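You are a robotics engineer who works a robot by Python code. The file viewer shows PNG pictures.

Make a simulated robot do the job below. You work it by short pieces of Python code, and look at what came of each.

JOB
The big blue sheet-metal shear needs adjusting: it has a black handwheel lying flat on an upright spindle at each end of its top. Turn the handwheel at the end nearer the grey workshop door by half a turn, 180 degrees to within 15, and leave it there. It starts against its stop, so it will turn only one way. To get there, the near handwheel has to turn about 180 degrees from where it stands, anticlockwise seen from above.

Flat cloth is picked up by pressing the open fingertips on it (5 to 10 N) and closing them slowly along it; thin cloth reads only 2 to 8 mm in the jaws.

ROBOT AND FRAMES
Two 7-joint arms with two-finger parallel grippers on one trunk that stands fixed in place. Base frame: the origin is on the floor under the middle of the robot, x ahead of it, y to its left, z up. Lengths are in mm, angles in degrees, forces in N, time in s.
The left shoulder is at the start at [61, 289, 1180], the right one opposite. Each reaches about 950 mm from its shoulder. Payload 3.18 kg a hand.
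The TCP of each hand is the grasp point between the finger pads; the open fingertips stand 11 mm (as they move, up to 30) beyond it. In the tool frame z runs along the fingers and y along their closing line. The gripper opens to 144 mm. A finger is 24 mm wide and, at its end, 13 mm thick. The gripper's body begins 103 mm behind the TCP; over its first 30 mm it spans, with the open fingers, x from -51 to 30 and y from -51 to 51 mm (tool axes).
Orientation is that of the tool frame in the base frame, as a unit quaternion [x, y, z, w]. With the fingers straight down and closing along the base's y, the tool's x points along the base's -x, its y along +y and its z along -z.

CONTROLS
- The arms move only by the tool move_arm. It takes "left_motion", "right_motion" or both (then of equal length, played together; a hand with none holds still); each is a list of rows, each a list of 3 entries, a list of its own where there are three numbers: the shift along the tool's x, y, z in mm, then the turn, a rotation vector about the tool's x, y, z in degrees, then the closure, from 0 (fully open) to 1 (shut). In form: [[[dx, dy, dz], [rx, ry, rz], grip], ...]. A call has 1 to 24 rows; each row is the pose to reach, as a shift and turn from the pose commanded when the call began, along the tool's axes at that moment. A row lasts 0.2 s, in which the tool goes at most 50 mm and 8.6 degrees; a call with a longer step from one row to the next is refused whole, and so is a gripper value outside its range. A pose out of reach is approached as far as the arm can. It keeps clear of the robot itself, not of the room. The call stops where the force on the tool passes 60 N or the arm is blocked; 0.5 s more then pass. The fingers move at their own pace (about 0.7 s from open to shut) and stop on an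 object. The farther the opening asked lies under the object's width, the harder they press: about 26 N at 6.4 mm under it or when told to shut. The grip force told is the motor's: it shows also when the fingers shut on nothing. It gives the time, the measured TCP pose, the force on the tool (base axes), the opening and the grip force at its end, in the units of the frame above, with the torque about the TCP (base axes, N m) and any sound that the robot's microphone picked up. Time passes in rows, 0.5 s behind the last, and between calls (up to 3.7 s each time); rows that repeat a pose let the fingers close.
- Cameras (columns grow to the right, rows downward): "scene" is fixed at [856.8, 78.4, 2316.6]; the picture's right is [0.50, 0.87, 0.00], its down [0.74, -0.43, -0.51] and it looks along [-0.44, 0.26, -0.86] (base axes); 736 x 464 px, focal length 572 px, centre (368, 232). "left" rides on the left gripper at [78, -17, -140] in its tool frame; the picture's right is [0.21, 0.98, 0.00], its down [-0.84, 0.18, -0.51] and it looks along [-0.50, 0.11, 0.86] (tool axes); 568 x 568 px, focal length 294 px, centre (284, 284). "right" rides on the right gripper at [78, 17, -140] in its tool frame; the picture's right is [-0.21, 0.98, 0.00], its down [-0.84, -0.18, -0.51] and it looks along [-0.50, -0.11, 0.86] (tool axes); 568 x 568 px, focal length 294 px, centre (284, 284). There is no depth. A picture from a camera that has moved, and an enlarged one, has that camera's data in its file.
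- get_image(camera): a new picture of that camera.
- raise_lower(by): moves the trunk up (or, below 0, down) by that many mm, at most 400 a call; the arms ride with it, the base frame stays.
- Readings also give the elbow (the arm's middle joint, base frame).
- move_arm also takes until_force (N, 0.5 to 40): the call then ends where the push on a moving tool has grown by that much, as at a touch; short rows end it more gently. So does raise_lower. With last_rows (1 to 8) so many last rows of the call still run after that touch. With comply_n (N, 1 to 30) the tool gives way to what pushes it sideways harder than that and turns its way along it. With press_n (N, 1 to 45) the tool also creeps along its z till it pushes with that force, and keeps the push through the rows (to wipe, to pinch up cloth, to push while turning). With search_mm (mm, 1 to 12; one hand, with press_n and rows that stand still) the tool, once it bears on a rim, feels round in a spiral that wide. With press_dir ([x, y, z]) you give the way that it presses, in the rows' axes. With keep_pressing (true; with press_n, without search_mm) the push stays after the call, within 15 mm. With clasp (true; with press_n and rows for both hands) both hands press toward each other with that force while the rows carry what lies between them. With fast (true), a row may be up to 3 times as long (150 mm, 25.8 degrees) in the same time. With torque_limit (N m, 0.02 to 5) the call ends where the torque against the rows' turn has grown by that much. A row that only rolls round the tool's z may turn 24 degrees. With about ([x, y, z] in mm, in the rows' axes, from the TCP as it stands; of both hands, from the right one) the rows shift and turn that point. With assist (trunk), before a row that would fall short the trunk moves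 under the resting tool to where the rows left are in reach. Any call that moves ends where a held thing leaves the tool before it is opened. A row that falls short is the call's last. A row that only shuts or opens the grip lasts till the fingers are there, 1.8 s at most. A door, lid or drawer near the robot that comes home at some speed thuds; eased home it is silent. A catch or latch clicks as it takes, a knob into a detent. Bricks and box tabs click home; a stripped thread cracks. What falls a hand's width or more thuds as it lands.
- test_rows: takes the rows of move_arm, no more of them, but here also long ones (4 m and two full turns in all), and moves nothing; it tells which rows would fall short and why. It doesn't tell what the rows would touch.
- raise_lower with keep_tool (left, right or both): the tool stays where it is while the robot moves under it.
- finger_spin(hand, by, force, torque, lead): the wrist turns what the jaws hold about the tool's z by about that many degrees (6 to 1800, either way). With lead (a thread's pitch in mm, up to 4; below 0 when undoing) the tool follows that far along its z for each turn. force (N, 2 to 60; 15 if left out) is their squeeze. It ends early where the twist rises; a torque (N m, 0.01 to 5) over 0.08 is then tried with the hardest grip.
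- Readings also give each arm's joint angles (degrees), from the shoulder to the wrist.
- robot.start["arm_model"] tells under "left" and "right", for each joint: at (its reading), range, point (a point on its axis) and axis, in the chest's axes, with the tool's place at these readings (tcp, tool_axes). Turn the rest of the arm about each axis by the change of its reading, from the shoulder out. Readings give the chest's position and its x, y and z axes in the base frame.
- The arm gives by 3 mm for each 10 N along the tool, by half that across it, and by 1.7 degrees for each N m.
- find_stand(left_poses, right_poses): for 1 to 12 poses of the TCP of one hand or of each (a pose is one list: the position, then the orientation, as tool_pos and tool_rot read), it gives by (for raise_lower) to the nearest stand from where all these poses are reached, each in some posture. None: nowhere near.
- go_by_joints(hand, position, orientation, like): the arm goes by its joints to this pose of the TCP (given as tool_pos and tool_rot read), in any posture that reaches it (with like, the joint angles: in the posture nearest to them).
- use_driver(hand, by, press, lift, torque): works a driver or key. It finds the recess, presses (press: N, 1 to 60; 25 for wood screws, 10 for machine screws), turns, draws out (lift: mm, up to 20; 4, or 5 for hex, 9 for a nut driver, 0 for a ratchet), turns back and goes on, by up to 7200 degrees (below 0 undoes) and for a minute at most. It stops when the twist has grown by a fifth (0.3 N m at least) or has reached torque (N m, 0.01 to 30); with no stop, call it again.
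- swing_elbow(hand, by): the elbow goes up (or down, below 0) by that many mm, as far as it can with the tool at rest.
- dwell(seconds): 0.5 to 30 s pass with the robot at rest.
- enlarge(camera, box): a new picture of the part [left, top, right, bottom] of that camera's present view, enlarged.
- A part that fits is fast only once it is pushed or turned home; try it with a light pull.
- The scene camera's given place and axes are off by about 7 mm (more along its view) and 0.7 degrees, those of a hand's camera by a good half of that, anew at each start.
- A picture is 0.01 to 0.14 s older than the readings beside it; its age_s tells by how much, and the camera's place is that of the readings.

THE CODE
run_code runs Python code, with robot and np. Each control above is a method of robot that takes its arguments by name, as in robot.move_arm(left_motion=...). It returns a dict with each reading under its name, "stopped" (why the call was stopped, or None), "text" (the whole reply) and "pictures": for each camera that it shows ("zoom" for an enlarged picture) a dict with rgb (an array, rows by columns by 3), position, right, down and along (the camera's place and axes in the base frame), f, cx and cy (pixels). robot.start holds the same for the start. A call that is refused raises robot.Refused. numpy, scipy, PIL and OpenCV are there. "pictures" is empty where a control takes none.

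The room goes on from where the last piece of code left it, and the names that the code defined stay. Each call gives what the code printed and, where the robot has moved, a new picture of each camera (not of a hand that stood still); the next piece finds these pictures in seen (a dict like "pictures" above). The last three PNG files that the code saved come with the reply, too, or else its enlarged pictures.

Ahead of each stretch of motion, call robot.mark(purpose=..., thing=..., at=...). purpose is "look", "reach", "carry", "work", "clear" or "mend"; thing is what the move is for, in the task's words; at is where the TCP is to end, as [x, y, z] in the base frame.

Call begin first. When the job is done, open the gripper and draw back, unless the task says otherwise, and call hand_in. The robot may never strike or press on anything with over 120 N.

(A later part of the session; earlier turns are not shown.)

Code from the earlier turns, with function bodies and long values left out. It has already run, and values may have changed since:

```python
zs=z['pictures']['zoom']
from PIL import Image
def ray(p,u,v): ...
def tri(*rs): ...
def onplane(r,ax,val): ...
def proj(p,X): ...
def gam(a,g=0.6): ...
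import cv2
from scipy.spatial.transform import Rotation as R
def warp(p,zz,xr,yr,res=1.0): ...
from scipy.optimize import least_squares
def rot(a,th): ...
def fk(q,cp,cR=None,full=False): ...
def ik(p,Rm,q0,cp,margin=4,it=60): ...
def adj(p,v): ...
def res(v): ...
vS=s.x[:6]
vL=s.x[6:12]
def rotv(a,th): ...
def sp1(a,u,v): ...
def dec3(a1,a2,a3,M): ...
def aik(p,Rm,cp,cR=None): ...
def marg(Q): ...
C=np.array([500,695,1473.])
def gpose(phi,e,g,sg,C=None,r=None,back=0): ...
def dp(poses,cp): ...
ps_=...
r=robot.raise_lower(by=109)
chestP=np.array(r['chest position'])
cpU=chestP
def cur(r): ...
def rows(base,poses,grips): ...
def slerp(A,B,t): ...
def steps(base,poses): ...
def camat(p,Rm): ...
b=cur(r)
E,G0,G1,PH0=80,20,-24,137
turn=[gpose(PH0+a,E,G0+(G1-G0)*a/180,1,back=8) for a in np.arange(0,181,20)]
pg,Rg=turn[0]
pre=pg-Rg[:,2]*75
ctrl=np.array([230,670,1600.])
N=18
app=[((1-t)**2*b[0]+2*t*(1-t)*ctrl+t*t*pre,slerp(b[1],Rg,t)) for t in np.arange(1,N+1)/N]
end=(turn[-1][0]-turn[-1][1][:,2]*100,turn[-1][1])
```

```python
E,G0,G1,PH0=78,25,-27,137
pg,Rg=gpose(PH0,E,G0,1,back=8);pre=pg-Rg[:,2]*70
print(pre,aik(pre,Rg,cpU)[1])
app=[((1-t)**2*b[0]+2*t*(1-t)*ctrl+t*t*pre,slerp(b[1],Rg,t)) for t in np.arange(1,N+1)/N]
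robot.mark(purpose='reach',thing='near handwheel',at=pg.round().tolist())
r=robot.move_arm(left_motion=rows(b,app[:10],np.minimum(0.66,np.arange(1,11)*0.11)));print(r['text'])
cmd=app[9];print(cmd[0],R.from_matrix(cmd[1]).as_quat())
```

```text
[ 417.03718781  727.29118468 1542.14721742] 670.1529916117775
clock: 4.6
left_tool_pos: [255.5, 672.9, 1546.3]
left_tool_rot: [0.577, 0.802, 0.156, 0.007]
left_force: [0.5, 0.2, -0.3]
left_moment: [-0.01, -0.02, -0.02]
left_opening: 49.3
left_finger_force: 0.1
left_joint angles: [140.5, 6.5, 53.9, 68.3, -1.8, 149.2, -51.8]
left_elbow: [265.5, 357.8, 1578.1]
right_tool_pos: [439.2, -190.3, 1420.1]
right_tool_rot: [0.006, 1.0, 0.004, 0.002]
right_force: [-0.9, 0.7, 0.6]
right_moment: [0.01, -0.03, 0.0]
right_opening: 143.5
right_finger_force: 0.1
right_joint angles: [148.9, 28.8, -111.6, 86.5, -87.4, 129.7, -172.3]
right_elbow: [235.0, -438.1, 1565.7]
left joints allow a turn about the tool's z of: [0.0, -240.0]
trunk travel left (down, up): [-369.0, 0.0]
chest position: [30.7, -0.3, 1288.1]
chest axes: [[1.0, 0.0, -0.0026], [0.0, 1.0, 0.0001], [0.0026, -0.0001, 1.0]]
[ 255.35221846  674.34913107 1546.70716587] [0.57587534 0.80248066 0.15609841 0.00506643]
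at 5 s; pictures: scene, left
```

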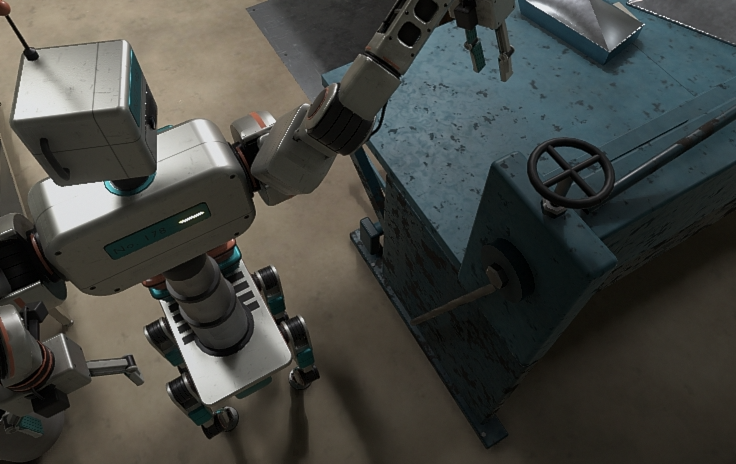

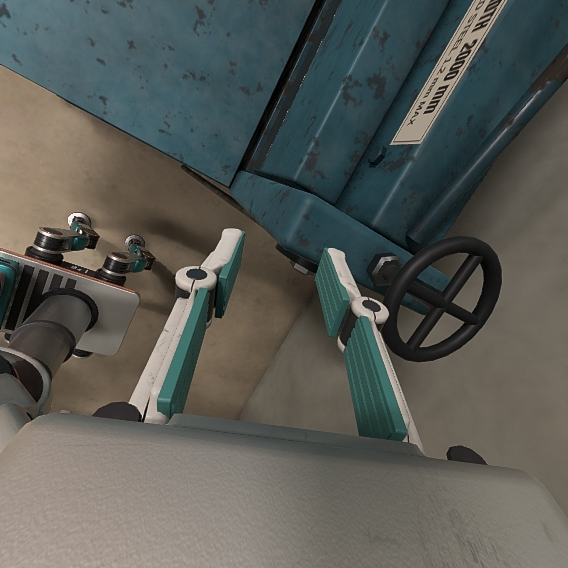

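```python
P2=dict(seen);r2=r
z5=robot.enlarge(camera='left',box=[360,220,520,380])['pictures']['zoom']
z6=robot.enlarge(camera='scene',box=[430,0,560,100])['pictures']['zoom']
Image.fromarray(gam(z5['rgb'])).save('a.png');Image.fromarray(gam(z6['rgb'])).save('b.png')
print(tri(ray(P2['left'],443,301),ray(zs,373,220)),tri(ray(adj(P2['left'],0*vL),443,301),ray(adj(zs,vS),373,220)))
print(tri(ray(P2['left'],384,270),ray(zs,303,365)),tri(ray(P2['left'],384,270),ray(adj(zs,vS),303,365)))
p_,R_=cur(r)
for s_ in(1,-1):
    X=p_+R_@[0,s_*30,27];print(proj(z6,X),proj(adj(z6,vS),X),proj(P2['left'],X))
```

```text
(array([ 489.20424284,  713.35299462, 1461.12930844]), [np.float64(10.675404799588383), np.float64(10.675404799588508)]) (array([ 491.29338945,  706.70934087, 1453.45309961]), [np.float64(2.552191829236688), np.float64(2.5521918292366923)])
(array([ 493.2544972 ,  709.06205105, 1345.32504613]), [np.float64(9.882516169057086), np.float64(9.88251616905695)]) (array([ 495.48728325,  702.34251351, 1335.58716307]), [np.float64(1.8020226862284858), np.float64(1.8020226862286368)])
[374.8639631  390.12571441] [406.90536104 358.66356305] [328.44094782 271.20659832]
[256.13386617 349.26253694] [286.70847173 318.33039157] [235.15066861 253.12212615]
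at 5 s; pictures: a.png, b.png
```

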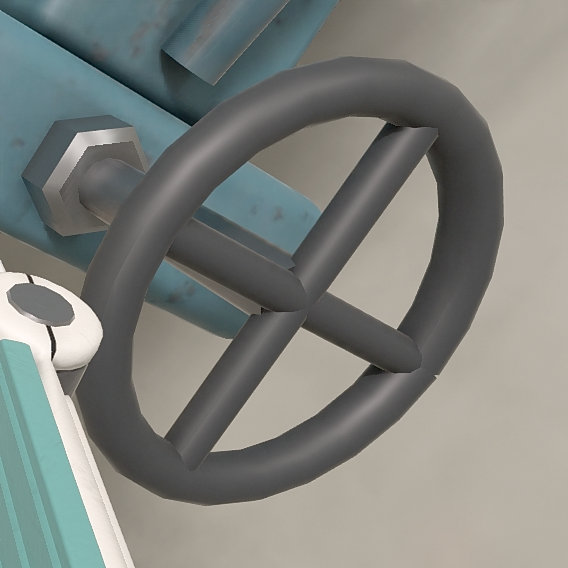

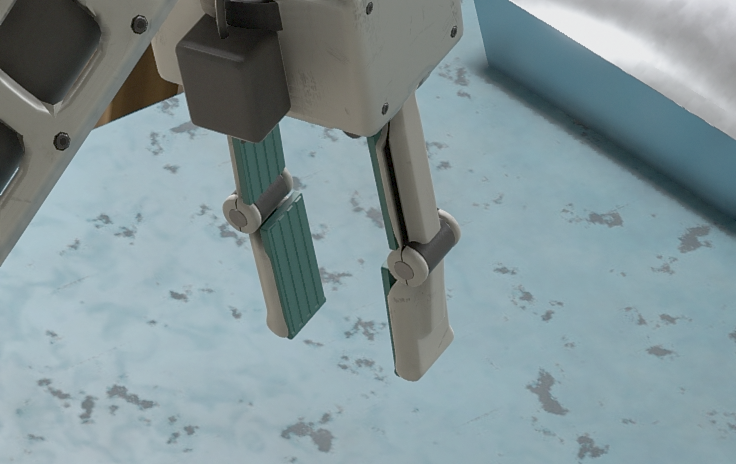

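```python
def ringdist(p,uv,c,Rr):
    th=np.radians(np.arange(0,360,.5));X=c+Rr*np.stack([np.cos(th),np.sin(th),0*th],1)
    o=[]
    for u,v in uv:
        oo,d=ray(p,u,v);o.append(np.linalg.norm(np.cross(X-oo,d),axis=1).min())
    return np.array(o)
uv5=[(350,57),(405,62),(455,86),(489,124),(503,190),(501,245),(476,315),(438,376),(390,425),(330,470),(265,497),(207,505),(160,495),(118,472),(88,430),(90,265),(125,198),(185,135),(240,94),(295,69),
     (350,117),(280,137),(215,185),(152,272),(133,360),(145,420),(230,450),(300,422),(350,386),(415,308),(438,235),(434,175)]
uvs=[(346,86),(300,91),(243,118),(212,157),(201,205),(213,258),(250,305),(340,355),(405,362),(460,354),(510,326),(537,283),(543,240),(528,186),(488,137),(430,102),
     (340,123),(400,132),(250,160),(239,205),(250,245),(320,310),(395,326),(492,280),(504,243),(495,207)]
ZS=adj(zs,vS)
def res(v):
    return np.r_[ringdist(z5,uv5,v[:3],v[3])-v[4],ringdist(ZS,uvs,v[:3]+v[5:8],v[3])-v[4],v[5:8]/10]
s=least_squares(res,[491,705,1450,68,9,0,0,0]);print(s.x.round(1),np.abs(s.fun).max())
C=s.x[:3].copy();RW=s.x[3]
for p_,uv in((z5,[(412,130),(180,455),(415,360),(175,235)]),(ZS,[(480,165),(268,275),(462,315),(285,125)])):
    X=np.array([onplane(ray(p_,*a),2,C[2]) for a in uv]);print(np.degrees(np.arctan2(*(X[0]-X[1])[1::-1])),np.degrees(np.arctan2(*(X[2]-X[3])[1::-1])))
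for E,G0,G1 in((80,20,-22),(78,22,-24),(78,25,-27)):
    turn=[gpose(PH0+a,E,G0+(G1-G0)*a/180,1,back=5) for a in np.arange(0,181,20)]
    pg,Rg=turn[0];pre=pg-Rg[:,2]*65;end=(turn[-1][0]-turn[-1][1][:,2]*70,turn[-1][1])
    print(pg,pre,aik(pre,Rg,cpU)[1],[round(aik(*t,cpU)[1]) for t in turn+[end]])
    c2=np.array([370,715,1565.])
    app2=[((1-t)**2*cmd[0]+2*t*(1-t)*c2+t*t*pre,slerp(cmd[1],Rg,t)) for t in np.arange(1,9)/8]
    print(steps(cmd,app2),robot.test_rows(left_motion=rows(cmd,app2+turn+[end],0.66))['text'])
```

```text
[ 4.9310e+02  7.0160e+02  1.4514e+03  7.0800e+01  8.7000e+00 -1.0000e-01
  3.7000e+00  6.4000e+00] 1.2246789685509913
89.71605882378583 0.5592530660594576
89.88160855119092 -0.23864098372640297
[ 439.56138148  749.21511248 1455.99425858] [ 416.64261005  740.18973287 1516.14633618] 680.0916037147241 [657, 647, 643, 642, 642, 642, 642, 643, 649, 663, 687]
(np.float64(29.539342814057676), np.float64(7.389533724258931)) every row is in reach
[ 439.34203458  749.19687504 1455.901789  ] [ 413.57175345  739.93440862 1514.85176208] 669.7071434819435 [648, 638, 634, 634, 634, 634, 634, 635, 641, 655, 678]
(np.float64(29.490765029781215), np.float64(7.335766749101416)) every row is in reach
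[ 439.19418694  749.00650683 1455.79968963] [ 411.50188655  737.26925365 1513.42237081] 653.9681477279559 [635, 629, 629, 632, 634, 634, 631, 629, 631, 642, 662]
(np.float64(29.443911338331382), np.float64(7.323480284221364)) every row is in reach
at 5 s; pictures: scene
```

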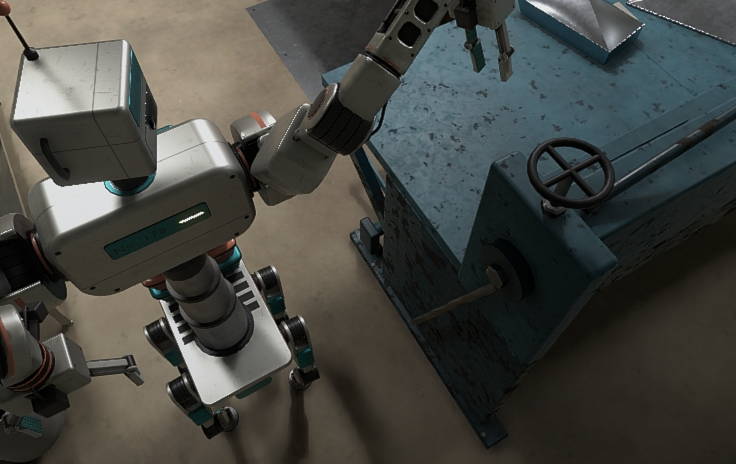

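```python
E,G0,G1,PH0=80,20,-22,137
pg,Rg=gpose(PH0,E,G0,1,back=5);pre=pg-Rg[:,2]*65
c2=np.array([375,722,1555.])
app2=[((1-t)**2*cmd[0]+2*t*(1-t)*c2+t*t*pre,slerp(cmd[1],Rg,t)) for t in np.arange(1,9)/8]
robot.mark(purpose='reach',thing='near handwheel',at=pg.round().tolist())
r=robot.move_arm(left_motion=rows(cmd,app2,0.72));print(r['text'])
cmd=app2[-1];print(cmd[0],R.from_matrix(cmd[1]).as_quat())
```

```text
clock: 6.6
left_tool_pos: [418.7, 741.5, 1516.2]
left_tool_rot: [0.894, 0.406, 0.192, 0.009]
left_force: [-0.8, -0.4, -0.4]
left_moment: [-0.02, -0.02, 0.01]
left_opening: 40.6
left_finger_force: 0.0
left_joint angles: [142.9, 19.6, 75.5, 39.3, 17.2, 136.2, -71.7]
left_elbow: [247.8, 438.1, 1558.4]
right_tool_pos: [439.7, -188.6, 1418.9]
right_tool_rot: [0.006, 1.0, 0.004, 0.002]
right_force: [0.4, 0.5, -0.8]
right_moment: [-0.04, -0.03, 0.01]
right_opening: 143.5
right_finger_force: 0.0
right_joint angles: [148.9, 28.8, -111.6, 86.5, -87.4, 129.6, -172.3]
right_elbow: [235.0, -438.1, 1565.7]
left joints allow a turn about the tool's z of: [130.0, -260.0]
trunk travel left (down, up): [-369.0, 0.0]
chest position: [31.0, 0.1, 1288.1]
chest axes: [[1.0, 0.0, -0.003], [0.0, 1.0, -0.0003], [0.003, 0.0003, 1.0]]
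[ 416.64261005  740.18973287 1516.14633618] [0.89365635 0.40507605 0.19286512 0.00973422]
at 7 s; pictures: scene, left
```

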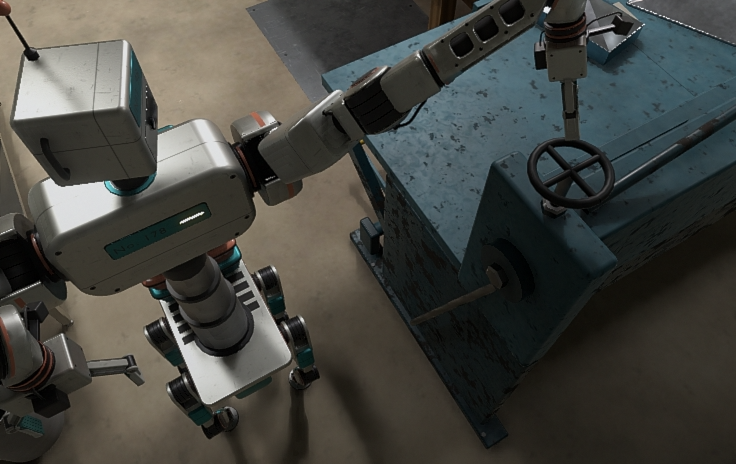

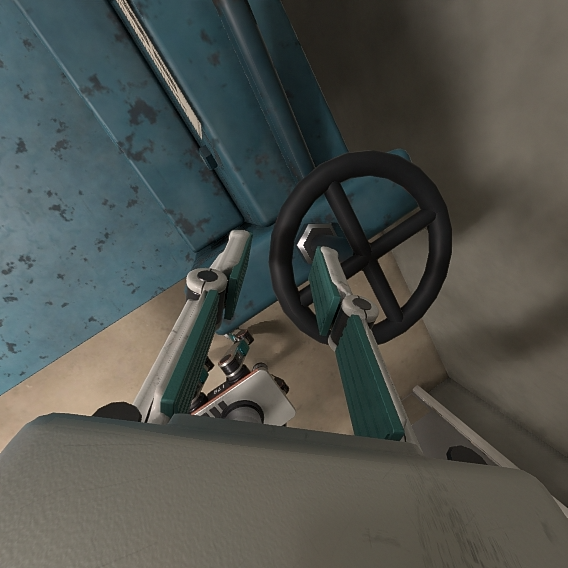

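```python
P3=dict(seen);r3=r
z7=robot.enlarge(camera='left',box=[250,135,470,355])['pictures']['zoom']
def overlay(p,c,name,extra=()):
    im=gam(p['rgb']).copy();th=np.radians(np.arange(0,360,3.))
    X=c+RW*np.stack([np.cos(th),np.sin(th),0*th],1);T=np.stack([-np.sin(th),np.cos(th),0*th],1)
    n=np.cross(X-p['position'],T);n/=np.linalg.norm(n,axis=1)[:,None]
    for s_ in(1,-1):
        for u,v in proj(p,X+s_*8.7*n): cv2.circle(im,(int(u),int(v)),1,(255,0,0),-1)
    for X in [c+[0,0,7]]+list(extra):
        u,v=proj(p,X);cv2.circle(im,(int(u),int(v)),2,(255,255,0),-1)
    Image.fromarray(im).save(name)
overlay(z7,C,'a.png');Image.fromarray(gam(z7['rgb'],.5)).save('b.png')
```

```text
at 7 s; pictures: a.png, b.png
```

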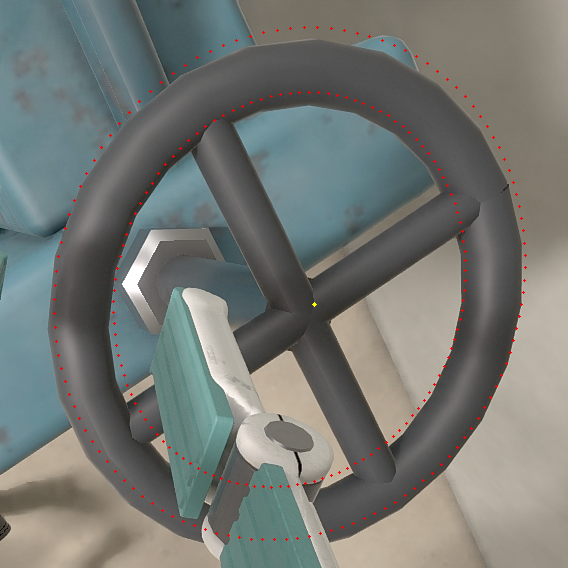

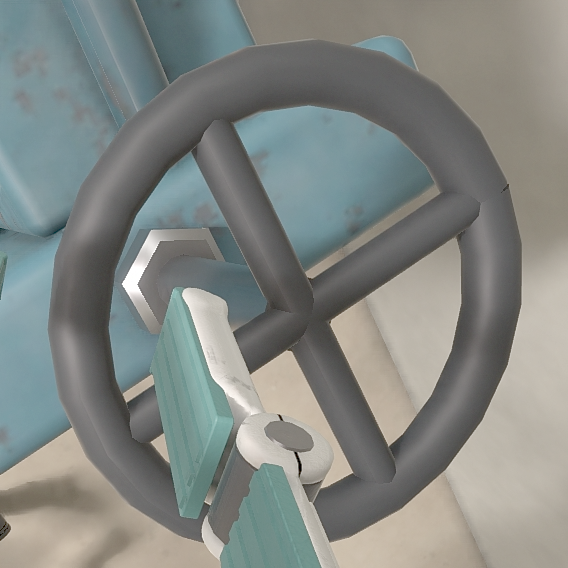

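```python
uv7=[(320,40),(255,46),(385,53),(440,87),(482,133),(510,186),(521,245),(521,305),(509,365),(485,420),(447,472),(400,511),(345,537),(180,535),(130,506),(87,460),(60,400),(49,330),(57,255),(84,185),(130,122),(190,73),
     (310,105),(258,111),(360,114),(405,140),(435,180),(463,280),(460,330),(446,378),(420,425),(345,478),(120,395),(108,340),(112,278),(130,222),(165,170)]
def adjh(p,rr,v):
    Rt=cur(rr)[1];return adj(p,np.r_[Rt@v[:3],Rt@v[3:]])
def res(v):
    c=v[:3];h=v[5:11]
    return np.r_[(ringdist(adjh(z5,r2,h),uv5,c+v[14:17],v[3])-v[4])/.6,(ringdist(adjh(z7,r3,h),uv7,c+v[17:20],v[3])-v[4])/.6,(ringdist(ZS,uvs,c+v[11:14],v[3])-v[4])/.6,v[11:14]/6,h/[2.3,2.3,3,.25,.25,.25],v[14:20]/.8]
s=least_squares(res,np.r_[C,70.8,8.7,np.zeros(15)],diff_step=None,x_scale=1.0);print(np.round(s.x,2).tolist(),s.cost)
print(np.sqrt(np.diag(np.linalg.inv(s.jac.T@s.jac)))[:5])
s2=least_squares(lambda v:np.r_[ringdist(z5,uv5,v[:3],v[3])-v[4],ringdist(z7,uv7,v[:3],v[3])-v[4]],np.r_[C,70.8,8.7]);print(s2.x.round(1),np.abs(s2.fun).max())
# knuckle symmetry as a check on the camera's sideways error
p_,R_=cur(r3)
for cam in(P3['left'],adjh(P3['left'],r3,s.x[5:11])):
  for uv in((207.5,276),(362,304)):
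    o,d=ray(cam,*uv);print(onplane((R_.T@(o-p_),R_.T@d),0,14).round(1))
```

```text
[488.43, 701.22, 1456.58, 70.29, 8.58, 2.14, -0.79, -0.94, -0.04, -0.36, -0.03, 7.27, -0.5, 7.47, 0.34, 0.22, -0.76, -0.47, -0.22, 0.63] 34.822956591122875
[1.4552708  1.35303391 3.32399627 0.40314658 0.08027352]
[ 488.3  701.  1455.6   70.     8.5] 2.264768565543945
[ 14.  -35.5 -36. ]
[ 14.   29.4 -35.8]
[ 14.  -36.6 -34.9]
[ 14.   29.8 -34.7]
at 7 s; pictures: none, as the robot has not moved
```

```python
z8=robot.enlarge(camera='left',box=[175,180,395,400])['pictures']['zoom']
z9=robot.enlarge(camera='scene',box=[500,70,650,220])['pictures']['zoom']
Image.fromarray(gam(z8['rgb'],.7)).resize((1136,1136),Image.LANCZOS).save('a.png');Image.fromarray(gam(z9['rgb'],.6)).resize((1472,928),Image.LANCZOS).save('b.png')
```

```text
at 7 s; pictures: a.png, b.png
```

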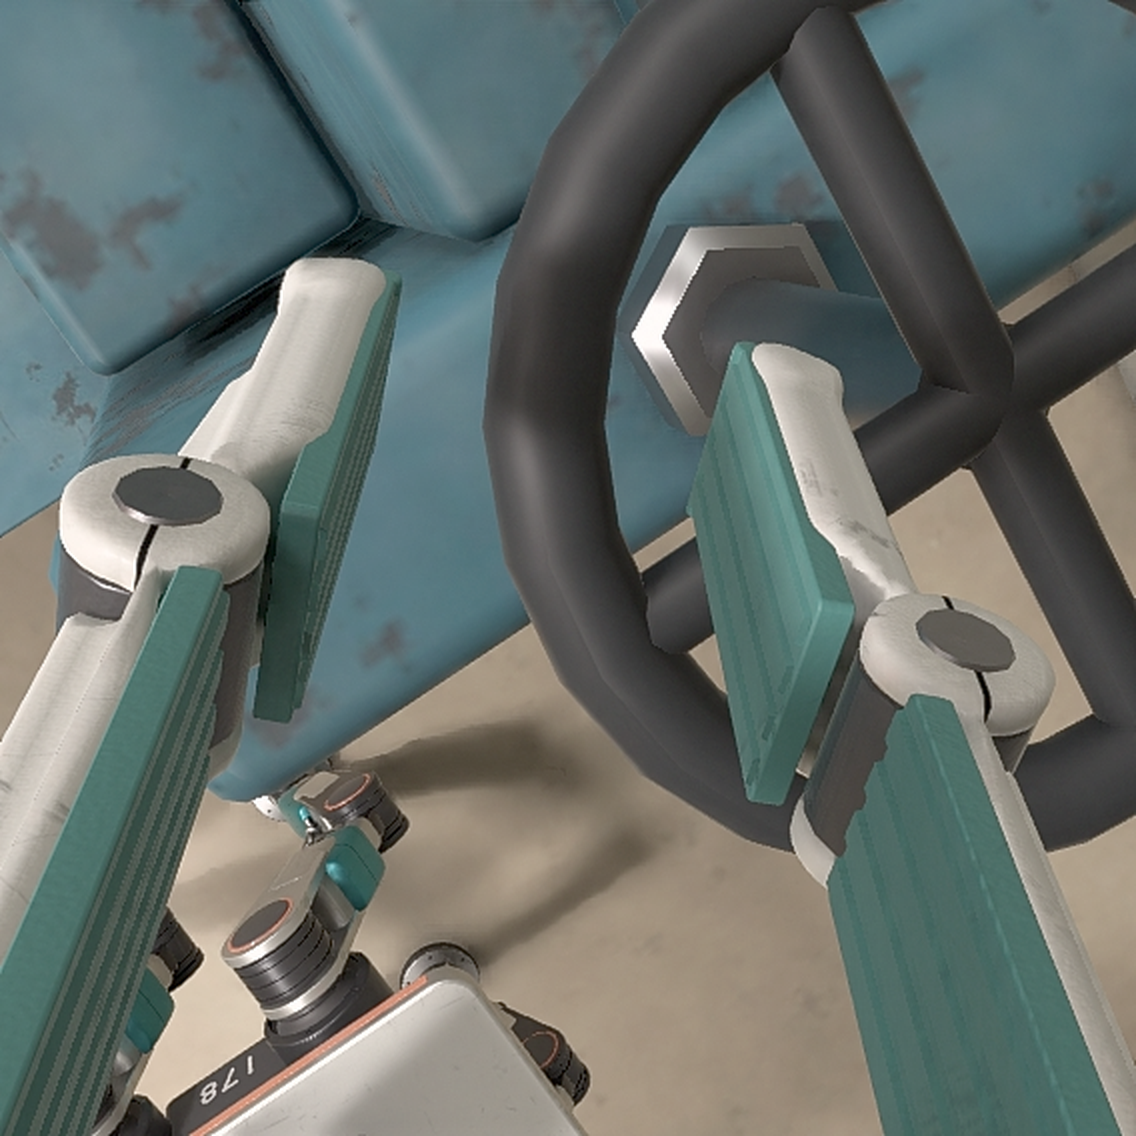

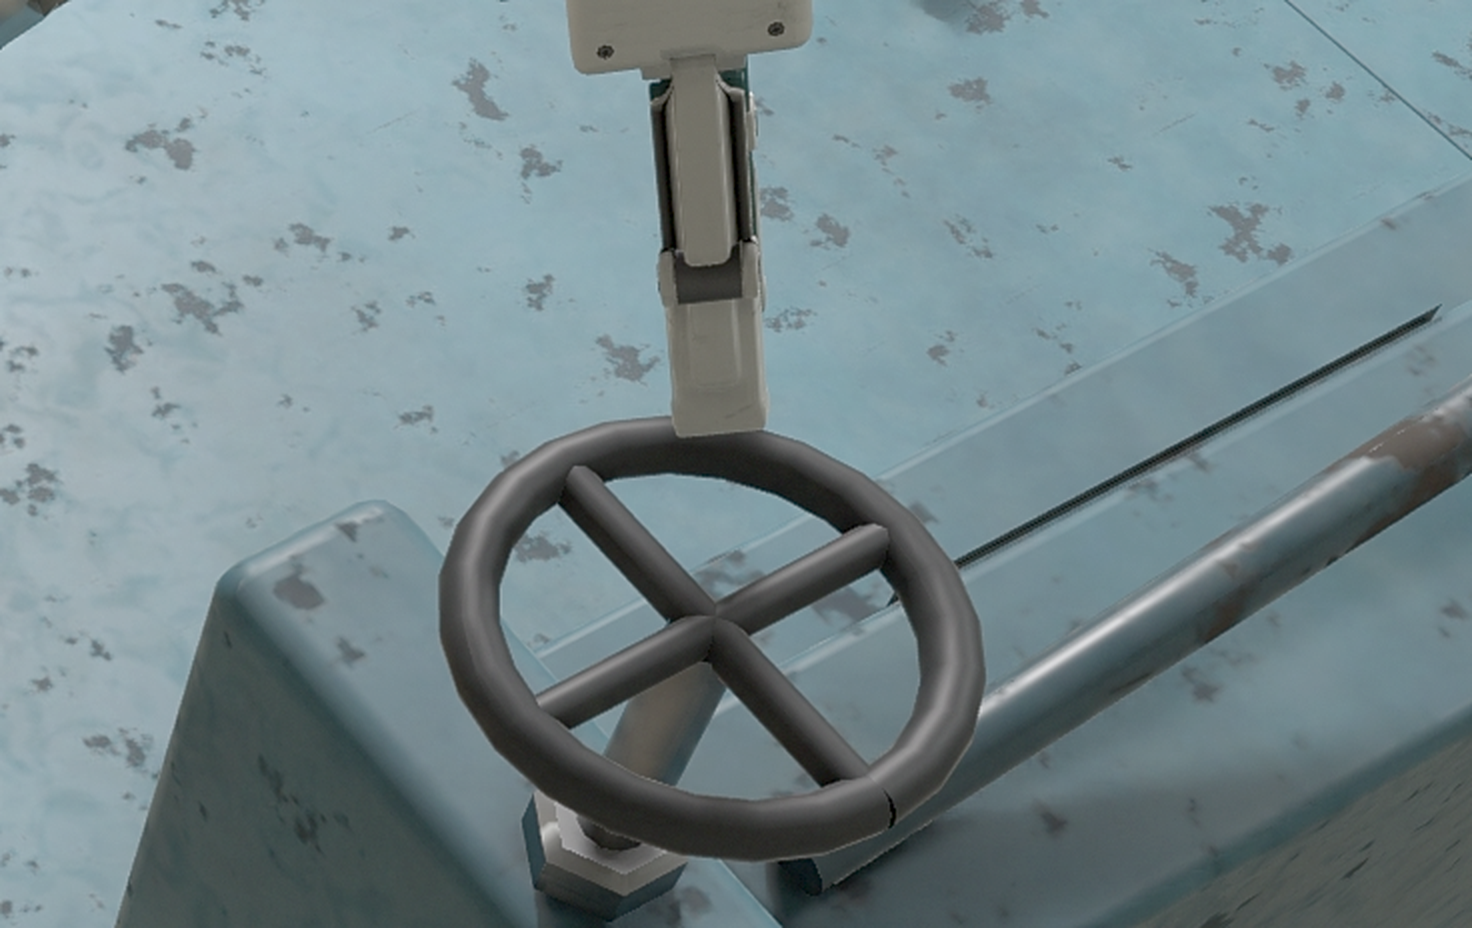

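```python
p3,R3=cur(r3)
def tp(cam,uv,x):
    o,d=ray(cam,uv[0]/2,uv[1]/2);return onplane((R3.T@(o-p3),R3.T@d),0,x)
pairs=[((401,277),(738,345),11),((322,507),(820,602),11.5),((167,492),(966,639),14),((291,721),(750,800),-11.5)]
def res(v):
    c=v[:3];h=v[5:11];cam=adjh(z8,r3,h);ex=[]
    for a,b_,x in pairs:
        A,B=tp(cam,a,x),tp(cam,b_,x);ex+=[(A[1]+B[1])/2/.4,(A[2]-B[2])/.8]
    o,d=ray(adj(z9,vS),361,216.5);X=p3+R3@[0,33,27]+v[11:14];e=np.cross(d,np.cross(X-o,d))
    ex+=[e@z9['right']/1,e@z9['down']/2]
    return np.r_[(ringdist(adjh(z5,r2,h),uv5,c+v[14:17],v[3])-v[4])/1,(ringdist(adjh(z7,r3,h),uv7,c+v[17:20],v[3])-v[4])/1,(ringdist(ZS,uvs,c+v[11:14],v[3])-v[4])/1,v[11:14]/6,h/[2.3,2.3,3,.25,.25,.25],v[14:20]/.8,ex]
s=least_squares(res,s.x,loss='soft_l1');print(np.round(s.x,2).tolist(),s.cost,s.fun[-10:].round(1))
cam=adjh(z8,r3,s.x[5:11])
for a,b_,x in pairs: print(tp(cam,a,x).round(1),tp(cam,b_,x).round(1))
```

```text
[489.63, 700.82, 1459.45, 70.03, 8.56, 2.5, 2.31, -2.39, 0.0, -0.38, -0.01, 6.94, -1.61, 6.68, 0.1, 1.18, -0.52, -0.2, -1.37, 0.35] 15.729443469227892 [-0.   0.  -0.1  0.7 -0.9  0.1  0.3  0.3  0.1 -0.1]
[ 11.  -20.4  26.5] [11.  20.4 26.5]
[ 11.5 -22.  -29. ] [ 11.5  22.  -29.6]
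[ 14.  -33.9 -35.3] [ 14.   33.2 -35.4]
[-11.5 -21.8 -29.4] [-11.5  22.1 -29.7]
at 7 s; pictures: none, as the robot has not moved
```

```python
hcal=s.x[5:11].copy()
C=np.array([489.5,700.8,1458.5]);RW=70.0;RG=69.4
off=np.array([1.5,0.7,0])
pg,Rg=gpose(PH0,E,G0,1,r=RG,back=3)
dn=[(cmd[0]+(pg-off-cmd[0])*t,Rg) for t in(.25,.55,.8,.95,1)]
turn=[gpose(PH0+a,E,G0+(G1-G0)*a/180,1,r=RG,back=3) for a in np.arange(15,196,15)]
print(robot.test_rows(left_motion=rows(cmd,dn+turn,0.72))['text'])
robot.mark(purpose='reach',thing='near handwheel',at=pg.round().tolist())
r=robot.move_arm(left_motion=rows(cmd,dn,0.72));print(r['text'])
cmd=dn[-1];print(pg,R.from_matrix(cmd[1]).as_quat())
```

```text
left hand would fall short: row 18 (row 18: the arm is stretched; short by 9.0 mm and 139.0 degrees; another posture of the arm reaches the last pose; with assist the robot looks for a place from which the rows are in reach)
clock: 7.9
left_tool_pos: [436.8, 747.0, 1462.3]
left_tool_rot: [0.893, 0.407, 0.193, 0.009]
left_force: [0.3, -0.1, 0.5]
left_moment: [0.02, 0.04, 0.01]
left_opening: 40.6
left_finger_force: 0.2
left_joint angles: [136.2, 16.1, 76.2, 51.8, 26.6, 127.0, -71.9]
left_elbow: [280.7, 420.2, 1541.6]
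right_tool_pos: [439.5, -189.0, 1418.9]
right_tool_rot: [0.006, 1.0, 0.004, 0.002]
right_force: [0.6, 0.4, -0.5]
right_moment: [-0.02, -0.01, 0.01]
right_opening: 143.5
right_finger_force: 0.0
right_joint angles: [148.9, 28.8, -111.6, 86.5, -87.4, 129.7, -172.3]
right_elbow: [235.0, -438.1, 1565.7]
left joints allow a turn about the tool's z of: [140.0, -270.0]
trunk travel left (down, up): [-369.0, 0.0]
chest position: [30.9, -0.2, 1288.1]
chest axes: [[1.0, 0.0, -0.0029], [0.0, 1.0, 0.0], [0.0029, 0.0, 1.0]]
[ 437.68626366  747.71413021 1461.27624974] [0.89365635 0.40507605 0.19286512 0.00973422]
at 8 s; pictures: scene, left
```

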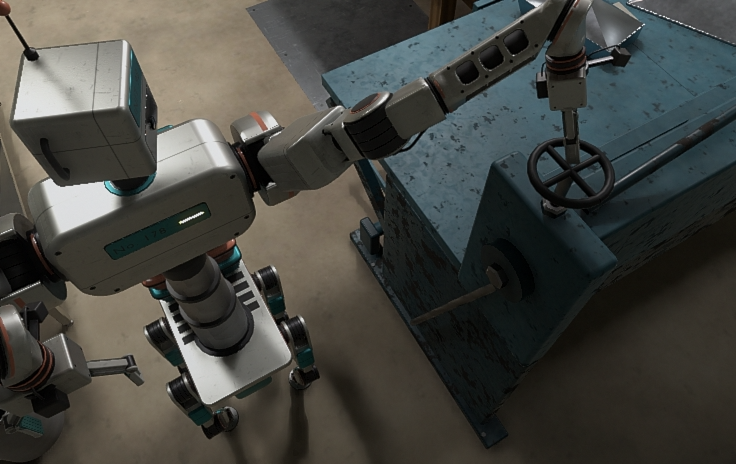

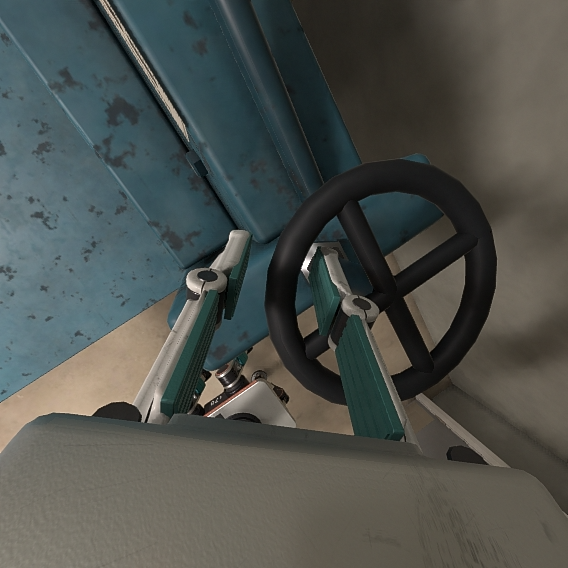

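```python
r4=r
def rows(base,poses,grips):
    p0,Rb=base;grips=np.broadcast_to(grips,(len(poses),));out=[];last=np.zeros(3)
    for (p,Rm),g in zip(poses,grips):
        v=np.degrees(R.from_matrix(Rb.T@Rm).as_rotvec());n=np.linalg.norm(v)
        if n>90:
            alt=v*(n-360)/n
            if np.linalg.norm(alt-last)<np.linalg.norm(v-last):v=alt
        last=v;out.append([(Rb.T@(p-p0)).round(2).tolist(),v.round(3).tolist(),float(g)])
    return out
print(robot.test_rows(left_motion=rows(cmd,turn,0.72))['text'])
z10=robot.enlarge(camera='left',box=[235,140,515,420])['pictures']['zoom']
overlay(adjh(z10,r4,hcal),C,'a.png',[cur(r4)[0]])
```

```text
every row is in reach
at 8 s; pictures: scene, a.png
```

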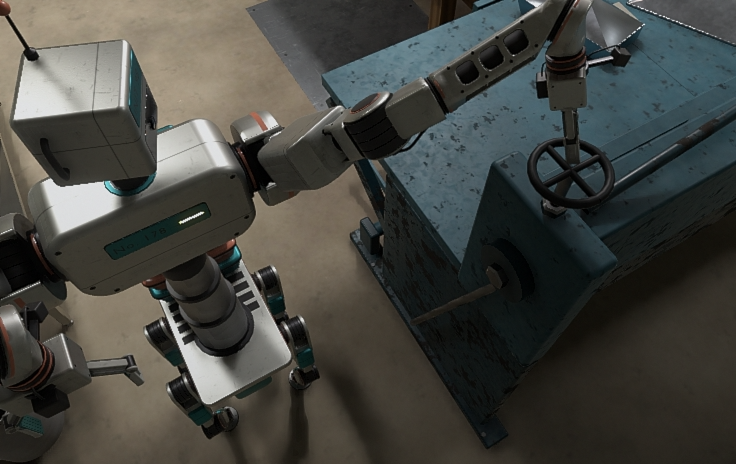

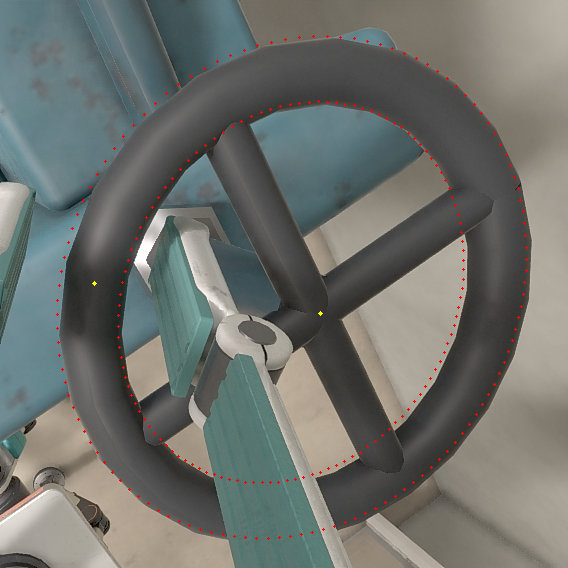

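```python
r=robot.move_arm(left_motion=[[[0,0.7,0],[0,0,0],1.0]]);print(r['text'])
cmd=(cmd[0]+cmd[1][:,1]*0.7,cmd[1]);r5=r
print(cur(r)[1].T@r['left_force'])
```

```text
clock: 8.6
left_tool_pos: [439.1, 746.1, 1461.0]
left_tool_rot: [0.895, 0.401, 0.193, 0.011]
left_force: [1.4, -1.5, 0.1]
left_moment: [-0.04, -0.06, -0.09]
left_opening: 18.7
left_finger_force: 25.5
left_joint angles: [136.4, 16.2, 76.5, 51.7, 26.5, 127.1, -72.4]
left_elbow: [280.7, 423.0, 1539.9]
right_tool_pos: [439.5, -190.6, 1418.9]
right_tool_rot: [0.006, 1.0, 0.004, 0.002]
right_force: [-0.4, 0.3, -0.3]
right_moment: [0.03, -0.01, -0.01]
right_opening: 143.5
right_finger_force: 0.1
right_joint angles: [148.9, 28.8, -111.6, 86.5, -87.4, 129.7, -172.3]
right_elbow: [235.0, -438.1, 1565.7]
left joints allow a turn about the tool's z of: [140.0, -270.0]
trunk travel left (down, up): [-369.0, 0.0]
chest position: [31.2, -0.4, 1288.1]
chest axes: [[1.0, 0.0, -0.0031], [0.0, 1.0, 0.0002], [0.0031, -0.0002, 1.0]]
[-0.2052198   2.03407259  0.20108087]
at 9 s; pictures: scene, left
```

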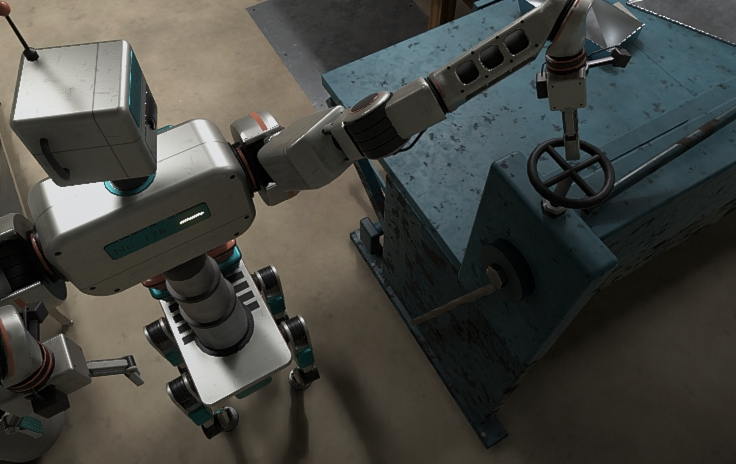

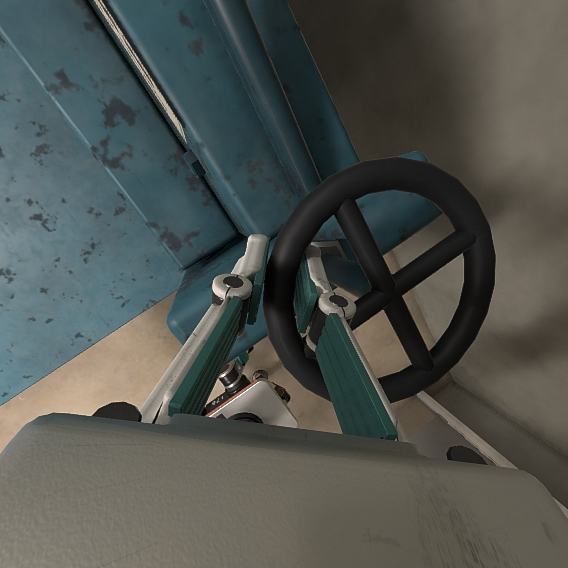

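```python
Cc=np.array([489.6,699.6,1458.5])
def tpose(a): return gpose(PH0+a,E,G0+(G1-G0)*min(a,180)/180,1,C=Cc,r=RG,back=3)
robot.mark(purpose='work',thing='near handwheel',at=tpose(180)[0].round().tolist())
seg=[tpose(a) for a in np.arange(7.5,45.1,7.5)];print(steps(cmd,seg))
r=robot.move_arm(left_motion=rows(cmd,seg,1.0),until_force=35);print(r['text'],r['stopped'])
cmd=seg[-1];print(cmd[0],R.from_matrix(cmd[1]).as_quat(),cur(r)[1].T@r['left_force'])
z11=robot.enlarge(camera='scene',box=[505,115,635,235])['pictures']['zoom']
```

```text
(np.float64(9.056460095424441), np.float64(7.399323833237088))
clock: 11.2
left_tool_pos: [419.4, 696.1, 1462.6]
left_tool_rot: [0.687, 0.716, 0.122, 0.0]
left_force: [0.4, 2.1, 2.3]
left_moment: [0.18, -0.09, -0.18]
left_opening: 18.7
left_finger_force: 25.6
left_joint angles: [128.5, 9.7, 65.6, 57.8, 16.2, 141.8, -42.7]
left_elbow: [321.4, 380.0, 1519.6]
right_tool_pos: [439.3, -190.4, 1418.9]
right_tool_rot: [0.006, 1.0, 0.004, 0.002]
right_force: [0.4, 0.2, -0.6]
right_moment: [-0.04, 0.03, 0.05]
right_opening: 143.5
right_finger_force: 0.0
right_joint angles: [148.9, 28.8, -111.6, 86.5, -87.4, 129.7, -172.3]
right_elbow: [235.0, -438.1, 1565.7]
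left joints allow a turn about the tool's z of: [190.0, -230.0]
trunk travel left (down, up): [-369.0, 0.0]
chest position: [31.0, -0.3, 1288.1]
chest axes: [[1.0, 0.0, -0.0029], [0.0, 1.0, 0.0001], [0.0029, -0.0001, 1.0]] None
[ 419.74606974  696.66520237 1461.41390512] [0.68444663 0.71915482 0.11978379 0.00099496] [ 2.43045575  0.84993642 -1.7973572 ]
at 11 s; pictures: scene, left, 037_zoom.png
```

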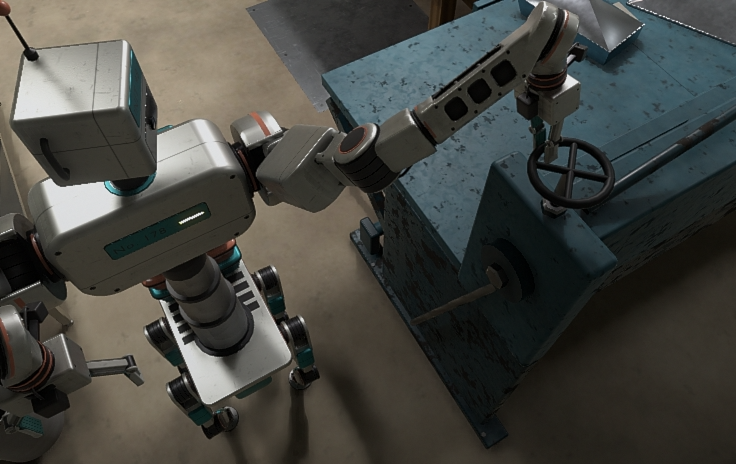

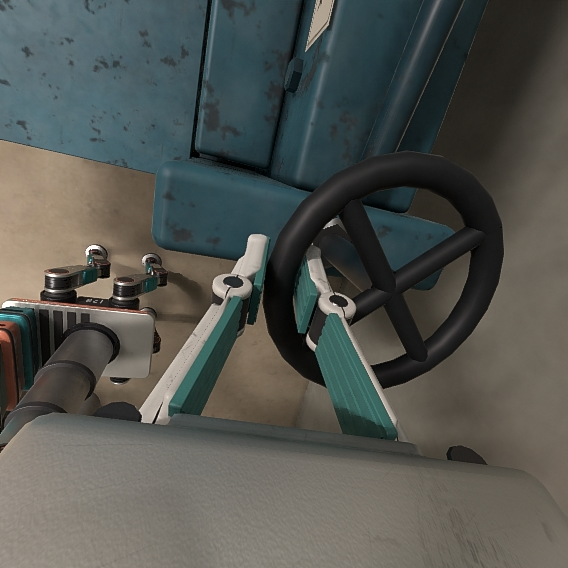

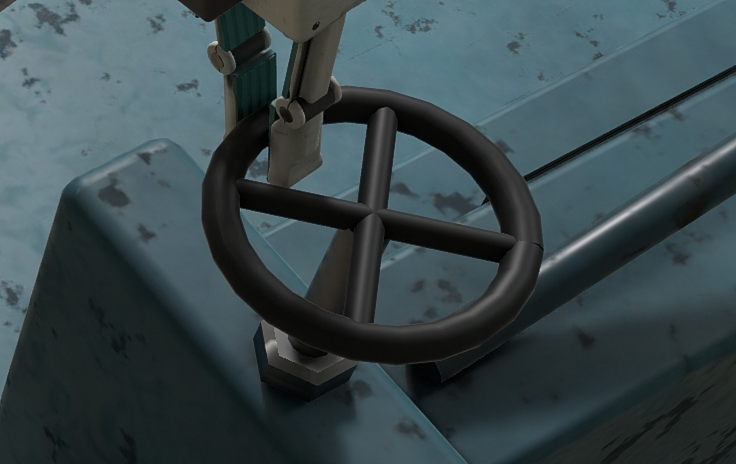

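```python
def ang(p,a,b_):
    d=onplane(ray(p,*b_),2,C[2])-onplane(ray(p,*a),2,C[2]);return np.degrees(np.arctan2(d[1],d[0]))
print(ang(adj(z11,vS),(238,193),(505,247)),ang(adj(z11,vS),(360,322),(383,115)))
seg=[tpose(a) for a in np.linspace(45,181,19)[1:]];print(steps(cmd,seg))
end=(seg[-1][0]-seg[-1][1][:,2]*70,seg[-1][1])
print(robot.test_rows(left_motion=rows(cmd,seg+[end],1.0))['text'],aik(*end,cpU)[1])
```

```text
45.09472901070331 135.065549506311
(np.float64(9.135681939733649), np.float64(7.4541293442125065))
every row is in reach 689.4456554424237
at 11 s; pictures: scene
```

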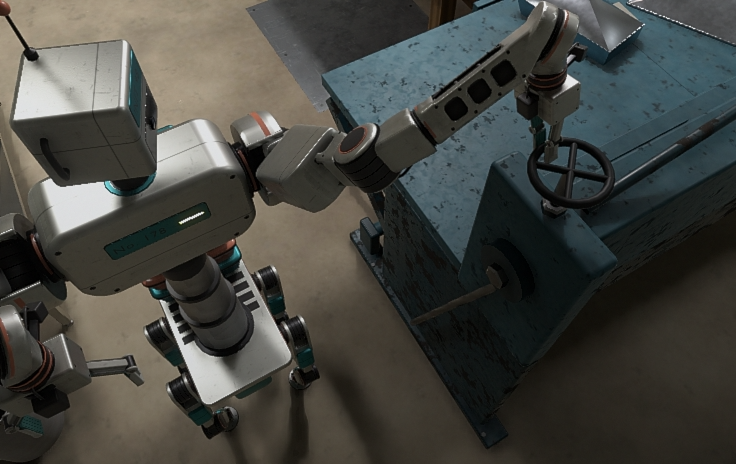

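```python
seg=[tpose(a) for a in np.linspace(45,180,19)[1:]]
robot.mark(purpose='work',thing='near handwheel',at=seg[-1][0].round().tolist())
r=robot.move_arm(left_motion=rows(cmd,seg,1.0),until_force=35);print(r['text'],r['stopped'])
cmd=seg[-1];print(cmd[0],R.from_matrix(cmd[1]).as_quat(),cur(r)[1].T@r['left_force'])
z12=robot.enlarge(camera='scene',box=[505,115,635,235])['pictures']['zoom']
```

```text
clock: 18.3
left_tool_pos: [539.4, 650.4, 1465.0]
left_tool_rot: [-0.371, 0.905, 0.155, 0.139]
left_force: [-1.1, 0.1, 8.7]
left_moment: [-0.05, 0.24, -0.23]
left_opening: 18.7
left_finger_force: 25.9
left_joint angles: [115.0, 6.9, 48.0, 48.4, 35.0, 144.0, 103.2]
left_elbow: [368.0, 355.1, 1459.0]
right_tool_pos: [438.6, -189.9, 1420.7]
right_tool_rot: [0.006, 1.0, 0.004, 0.003]
right_force: [0.5, 0.2, -0.4]
right_moment: [0.0, 0.02, 0.0]
right_opening: 143.5
right_finger_force: 0.1
right_joint angles: [148.9, 28.8, -111.5, 86.6, -87.4, 129.6, -172.2]
right_elbow: [232.7, -436.9, 1568.3]
left joints allow a turn about the tool's z of: [80.0, -80.0]
trunk travel left (down, up): [-369.0, 0.0]
chest position: [29.9, 0.1, 1290.5]
chest axes: [[1.0, 0.0, -0.0022], [0.0, 1.0, 0.0007], [0.0022, -0.0007, 1.0]] None
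[ 539.94275579  651.1179911  1461.23929355] [-0.37468264  0.90341676  0.15425395  0.14020269] [-2.49753523  2.39718363 -8.05765651]
at 18 s; pictures: scene, left, 042_zoom.png
```

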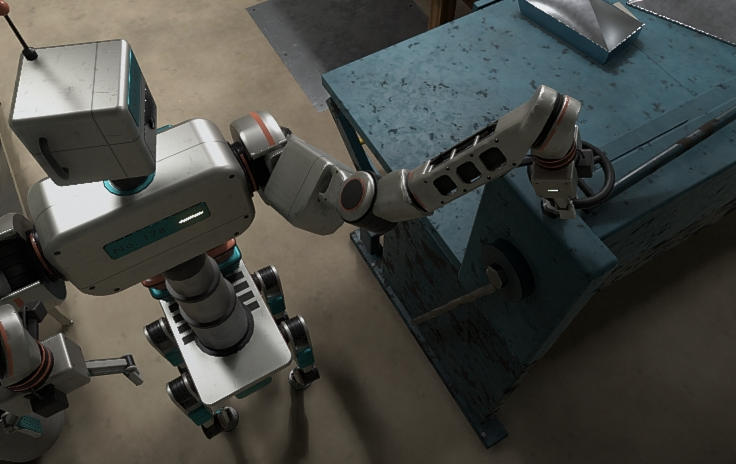

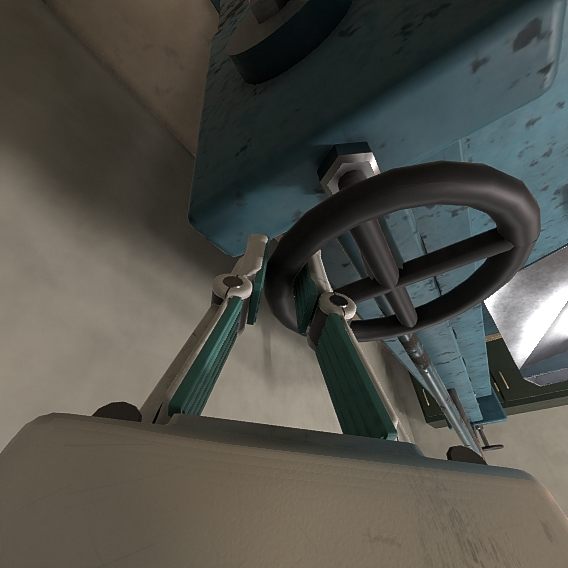

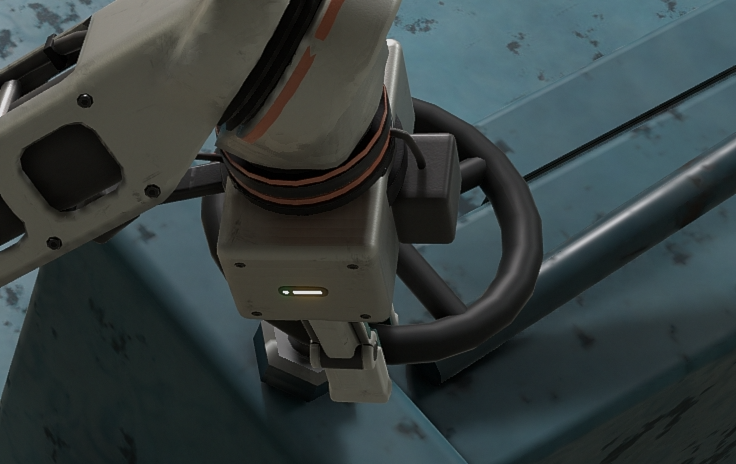

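```python
print(ang(adj(z12,vS),(373,220),(458,315)),ang(adj(z12,vS),(373,220),(480,168)))
Re=cmd[1];a1=cmd[0]-Re[:,2]*55;a2=cmd[0]-Re[:,2]*85;a3=np.array([480,490,1530.])
ret=[(cmd[0]-Re[:,2]*d,Re) for d in(12,32,55)]+[((1-t)**2*a1+2*t*(1-t)*a2+t*t*a3,Re) for t in(.3,.55,.75,.9,1)]
gr=[.72]*4+[.6,.35,.1,0]
t_=robot.test_rows(left_motion=rows(cmd,ret,gr))['text'];print(t_,steps(cmd,ret))
if 'every row' in t_:
    robot.mark(purpose='clear',thing='near handwheel',at=a3.tolist())
    r=robot.move_arm(left_motion=[[[0,0,0],[0,0,0],.72]]+rows(cmd,ret,gr));print(r['text'],r['stopped'])
    cmd=ret[-1]
    z13=robot.enlarge(camera='scene',box=[505,115,635,235])['pictures']['zoom']
    Image.fromarray(gam(z13['rgb'],.55)).save('a.png')
```

```text
-1.5263032841617246 88.43879344914248
left hand would fall short: row 7, 8 (row 7: the arm would meet the robot's body; short by 33.0 mm and 0.0 degrees; no clear posture reaches the last pose from here; it does with the tool turned by [-15.0, 0.0, -2.0] degrees about the base axes; with assist the robot looks for a place from which the rows are in reach) (np.float64(37.42936717453868), np.float64(0.0))
at 18 s; pictures: scene
```

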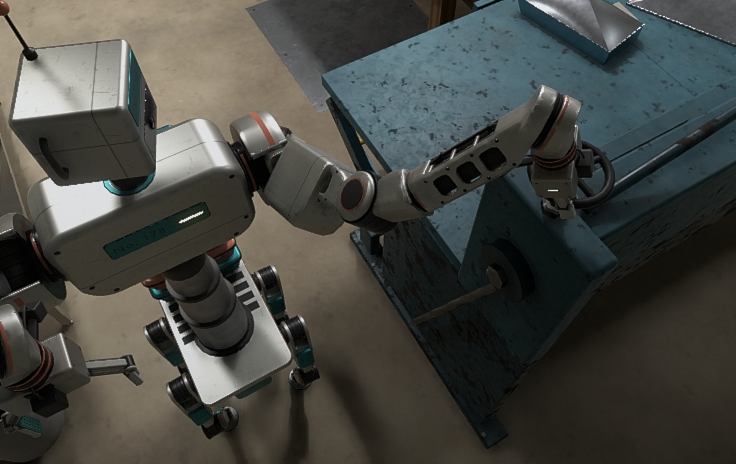

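```python
def mk(a3,a2): return [(cmd[0]-Re[:,2]*d,Re) for d in(12,32,55)]+[((1-t)**2*a1+2*t*(1-t)*a2+t*t*a3,Re) for t in(.3,.55,.75,.9,1)]
for a3 in([530,510,1530],[550,510,1525],[520,535,1545],[560,500,1510],[380,620,1560]):
    a3=np.array(a3,float);ret=mk(a3,a2)
    print(a3,[round(aik(*x,cpU)[1]) for x in ret],robot.test_rows(left_motion=rows(cmd,ret,gr))['text'])
```

```text
[ 530.  510. 1530.] [667, 673, 682, 684, 679, 672, 665, 660] left hand would fall short: row 8 (row 8: the arm would meet the robot's body; short by 17.0 mm and 0.0 degrees; no clear posture reaches the last pose from here; it does with the tool turned by [-10.0, -10.0, -6.0] degrees about the base axes; with assist the robot looks for a place from which the rows are in reach)
[ 550.  510. 1525.] [667, 673, 682, 685, 682, 677, 673, 670] every row is in reach
[ 520.  535. 1545.] [667, 673, 682, 685, 683, 678, 673, 669] every row is in reach
[ 560.  500. 1510.] [667, 673, 682, 684, 680, 674, 668, 665] every row is in reach
[ 380.  620. 1560.] [667, 673, 682, 680, 668, 652, 637, 627] every row is in reach
at 18 s; pictures: scene
```

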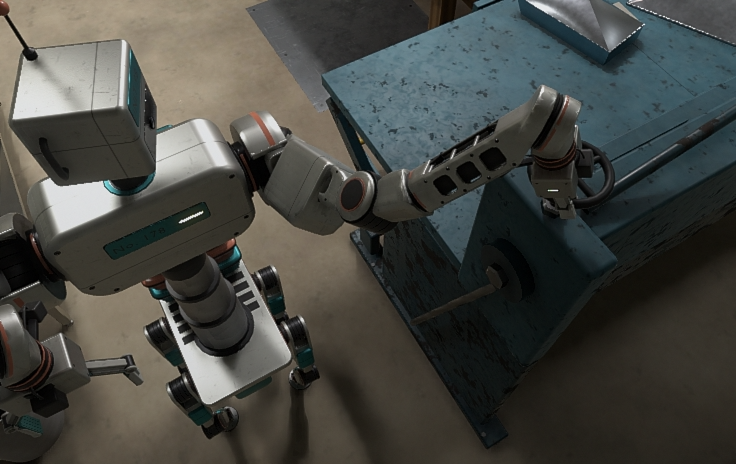

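```python
a3=np.array([360,615,1560.]);ret=mk(a3,a2);gr=[.72]*5+[.5,.2,0]
t_=robot.test_rows(left_motion=rows(cmd,ret,gr))['text'];print(t_,steps(cmd,ret))
if 'every row' in t_:
    robot.mark(purpose='clear',thing='near handwheel',at=a3.tolist())
    r=robot.move_arm(left_motion=[[[0,0,0],[0,0,0],.72]]+rows(cmd,ret,gr));print(r['text'],r['stopped'])
    cmd=ret[-1]
    z13=robot.enlarge(camera='scene',box=[505,115,635,235])['pictures']['zoom']
    Image.fromarray(gam(z13['rgb'],.55)).save('a.png')
```

```text
every row is in reach (np.float64(45.36195260295142), np.float64(0.0))
clock: 21.9
left_tool_pos: [360.7, 616.4, 1560.1]
left_tool_rot: [-0.373, 0.905, 0.152, 0.14]
left_force: [0.1, 0.9, -0.6]
left_moment: [-0.01, -0.02, 0.02]
left_opening: 143.7
left_finger_force: 0.0
left_joint angles: [129.5, -2.5, 50.1, 68.0, 4.7, 150.0, 74.1]
left_elbow: [321.3, 294.7, 1536.0]
right_tool_pos: [441.4, -190.4, 1420.5]
right_tool_rot: [0.006, 1.0, 0.004, 0.002]
right_force: [-0.2, -0.4, -0.6]
right_moment: [-0.01, 0.0, 0.03]
right_opening: 144.0
right_finger_force: 0.0
right_joint angles: [148.3, 29.1, -110.5, 86.6, -88.4, 130.4, -172.3]
right_elbow: [236.4, -439.7, 1566.6]
left joints allow a turn about the tool's z of: [0.0, -110.0]
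trunk travel left (down, up): [-370.0, 0.0]
chest position: [31.5, -0.1, 1290.2]
chest axes: [[1.0, 0.0, -0.0031], [0.0, 1.0, -0.0002], [0.0031, 0.0002, 1.0]] None
at 22 s; pictures: scene, left, a.png
```

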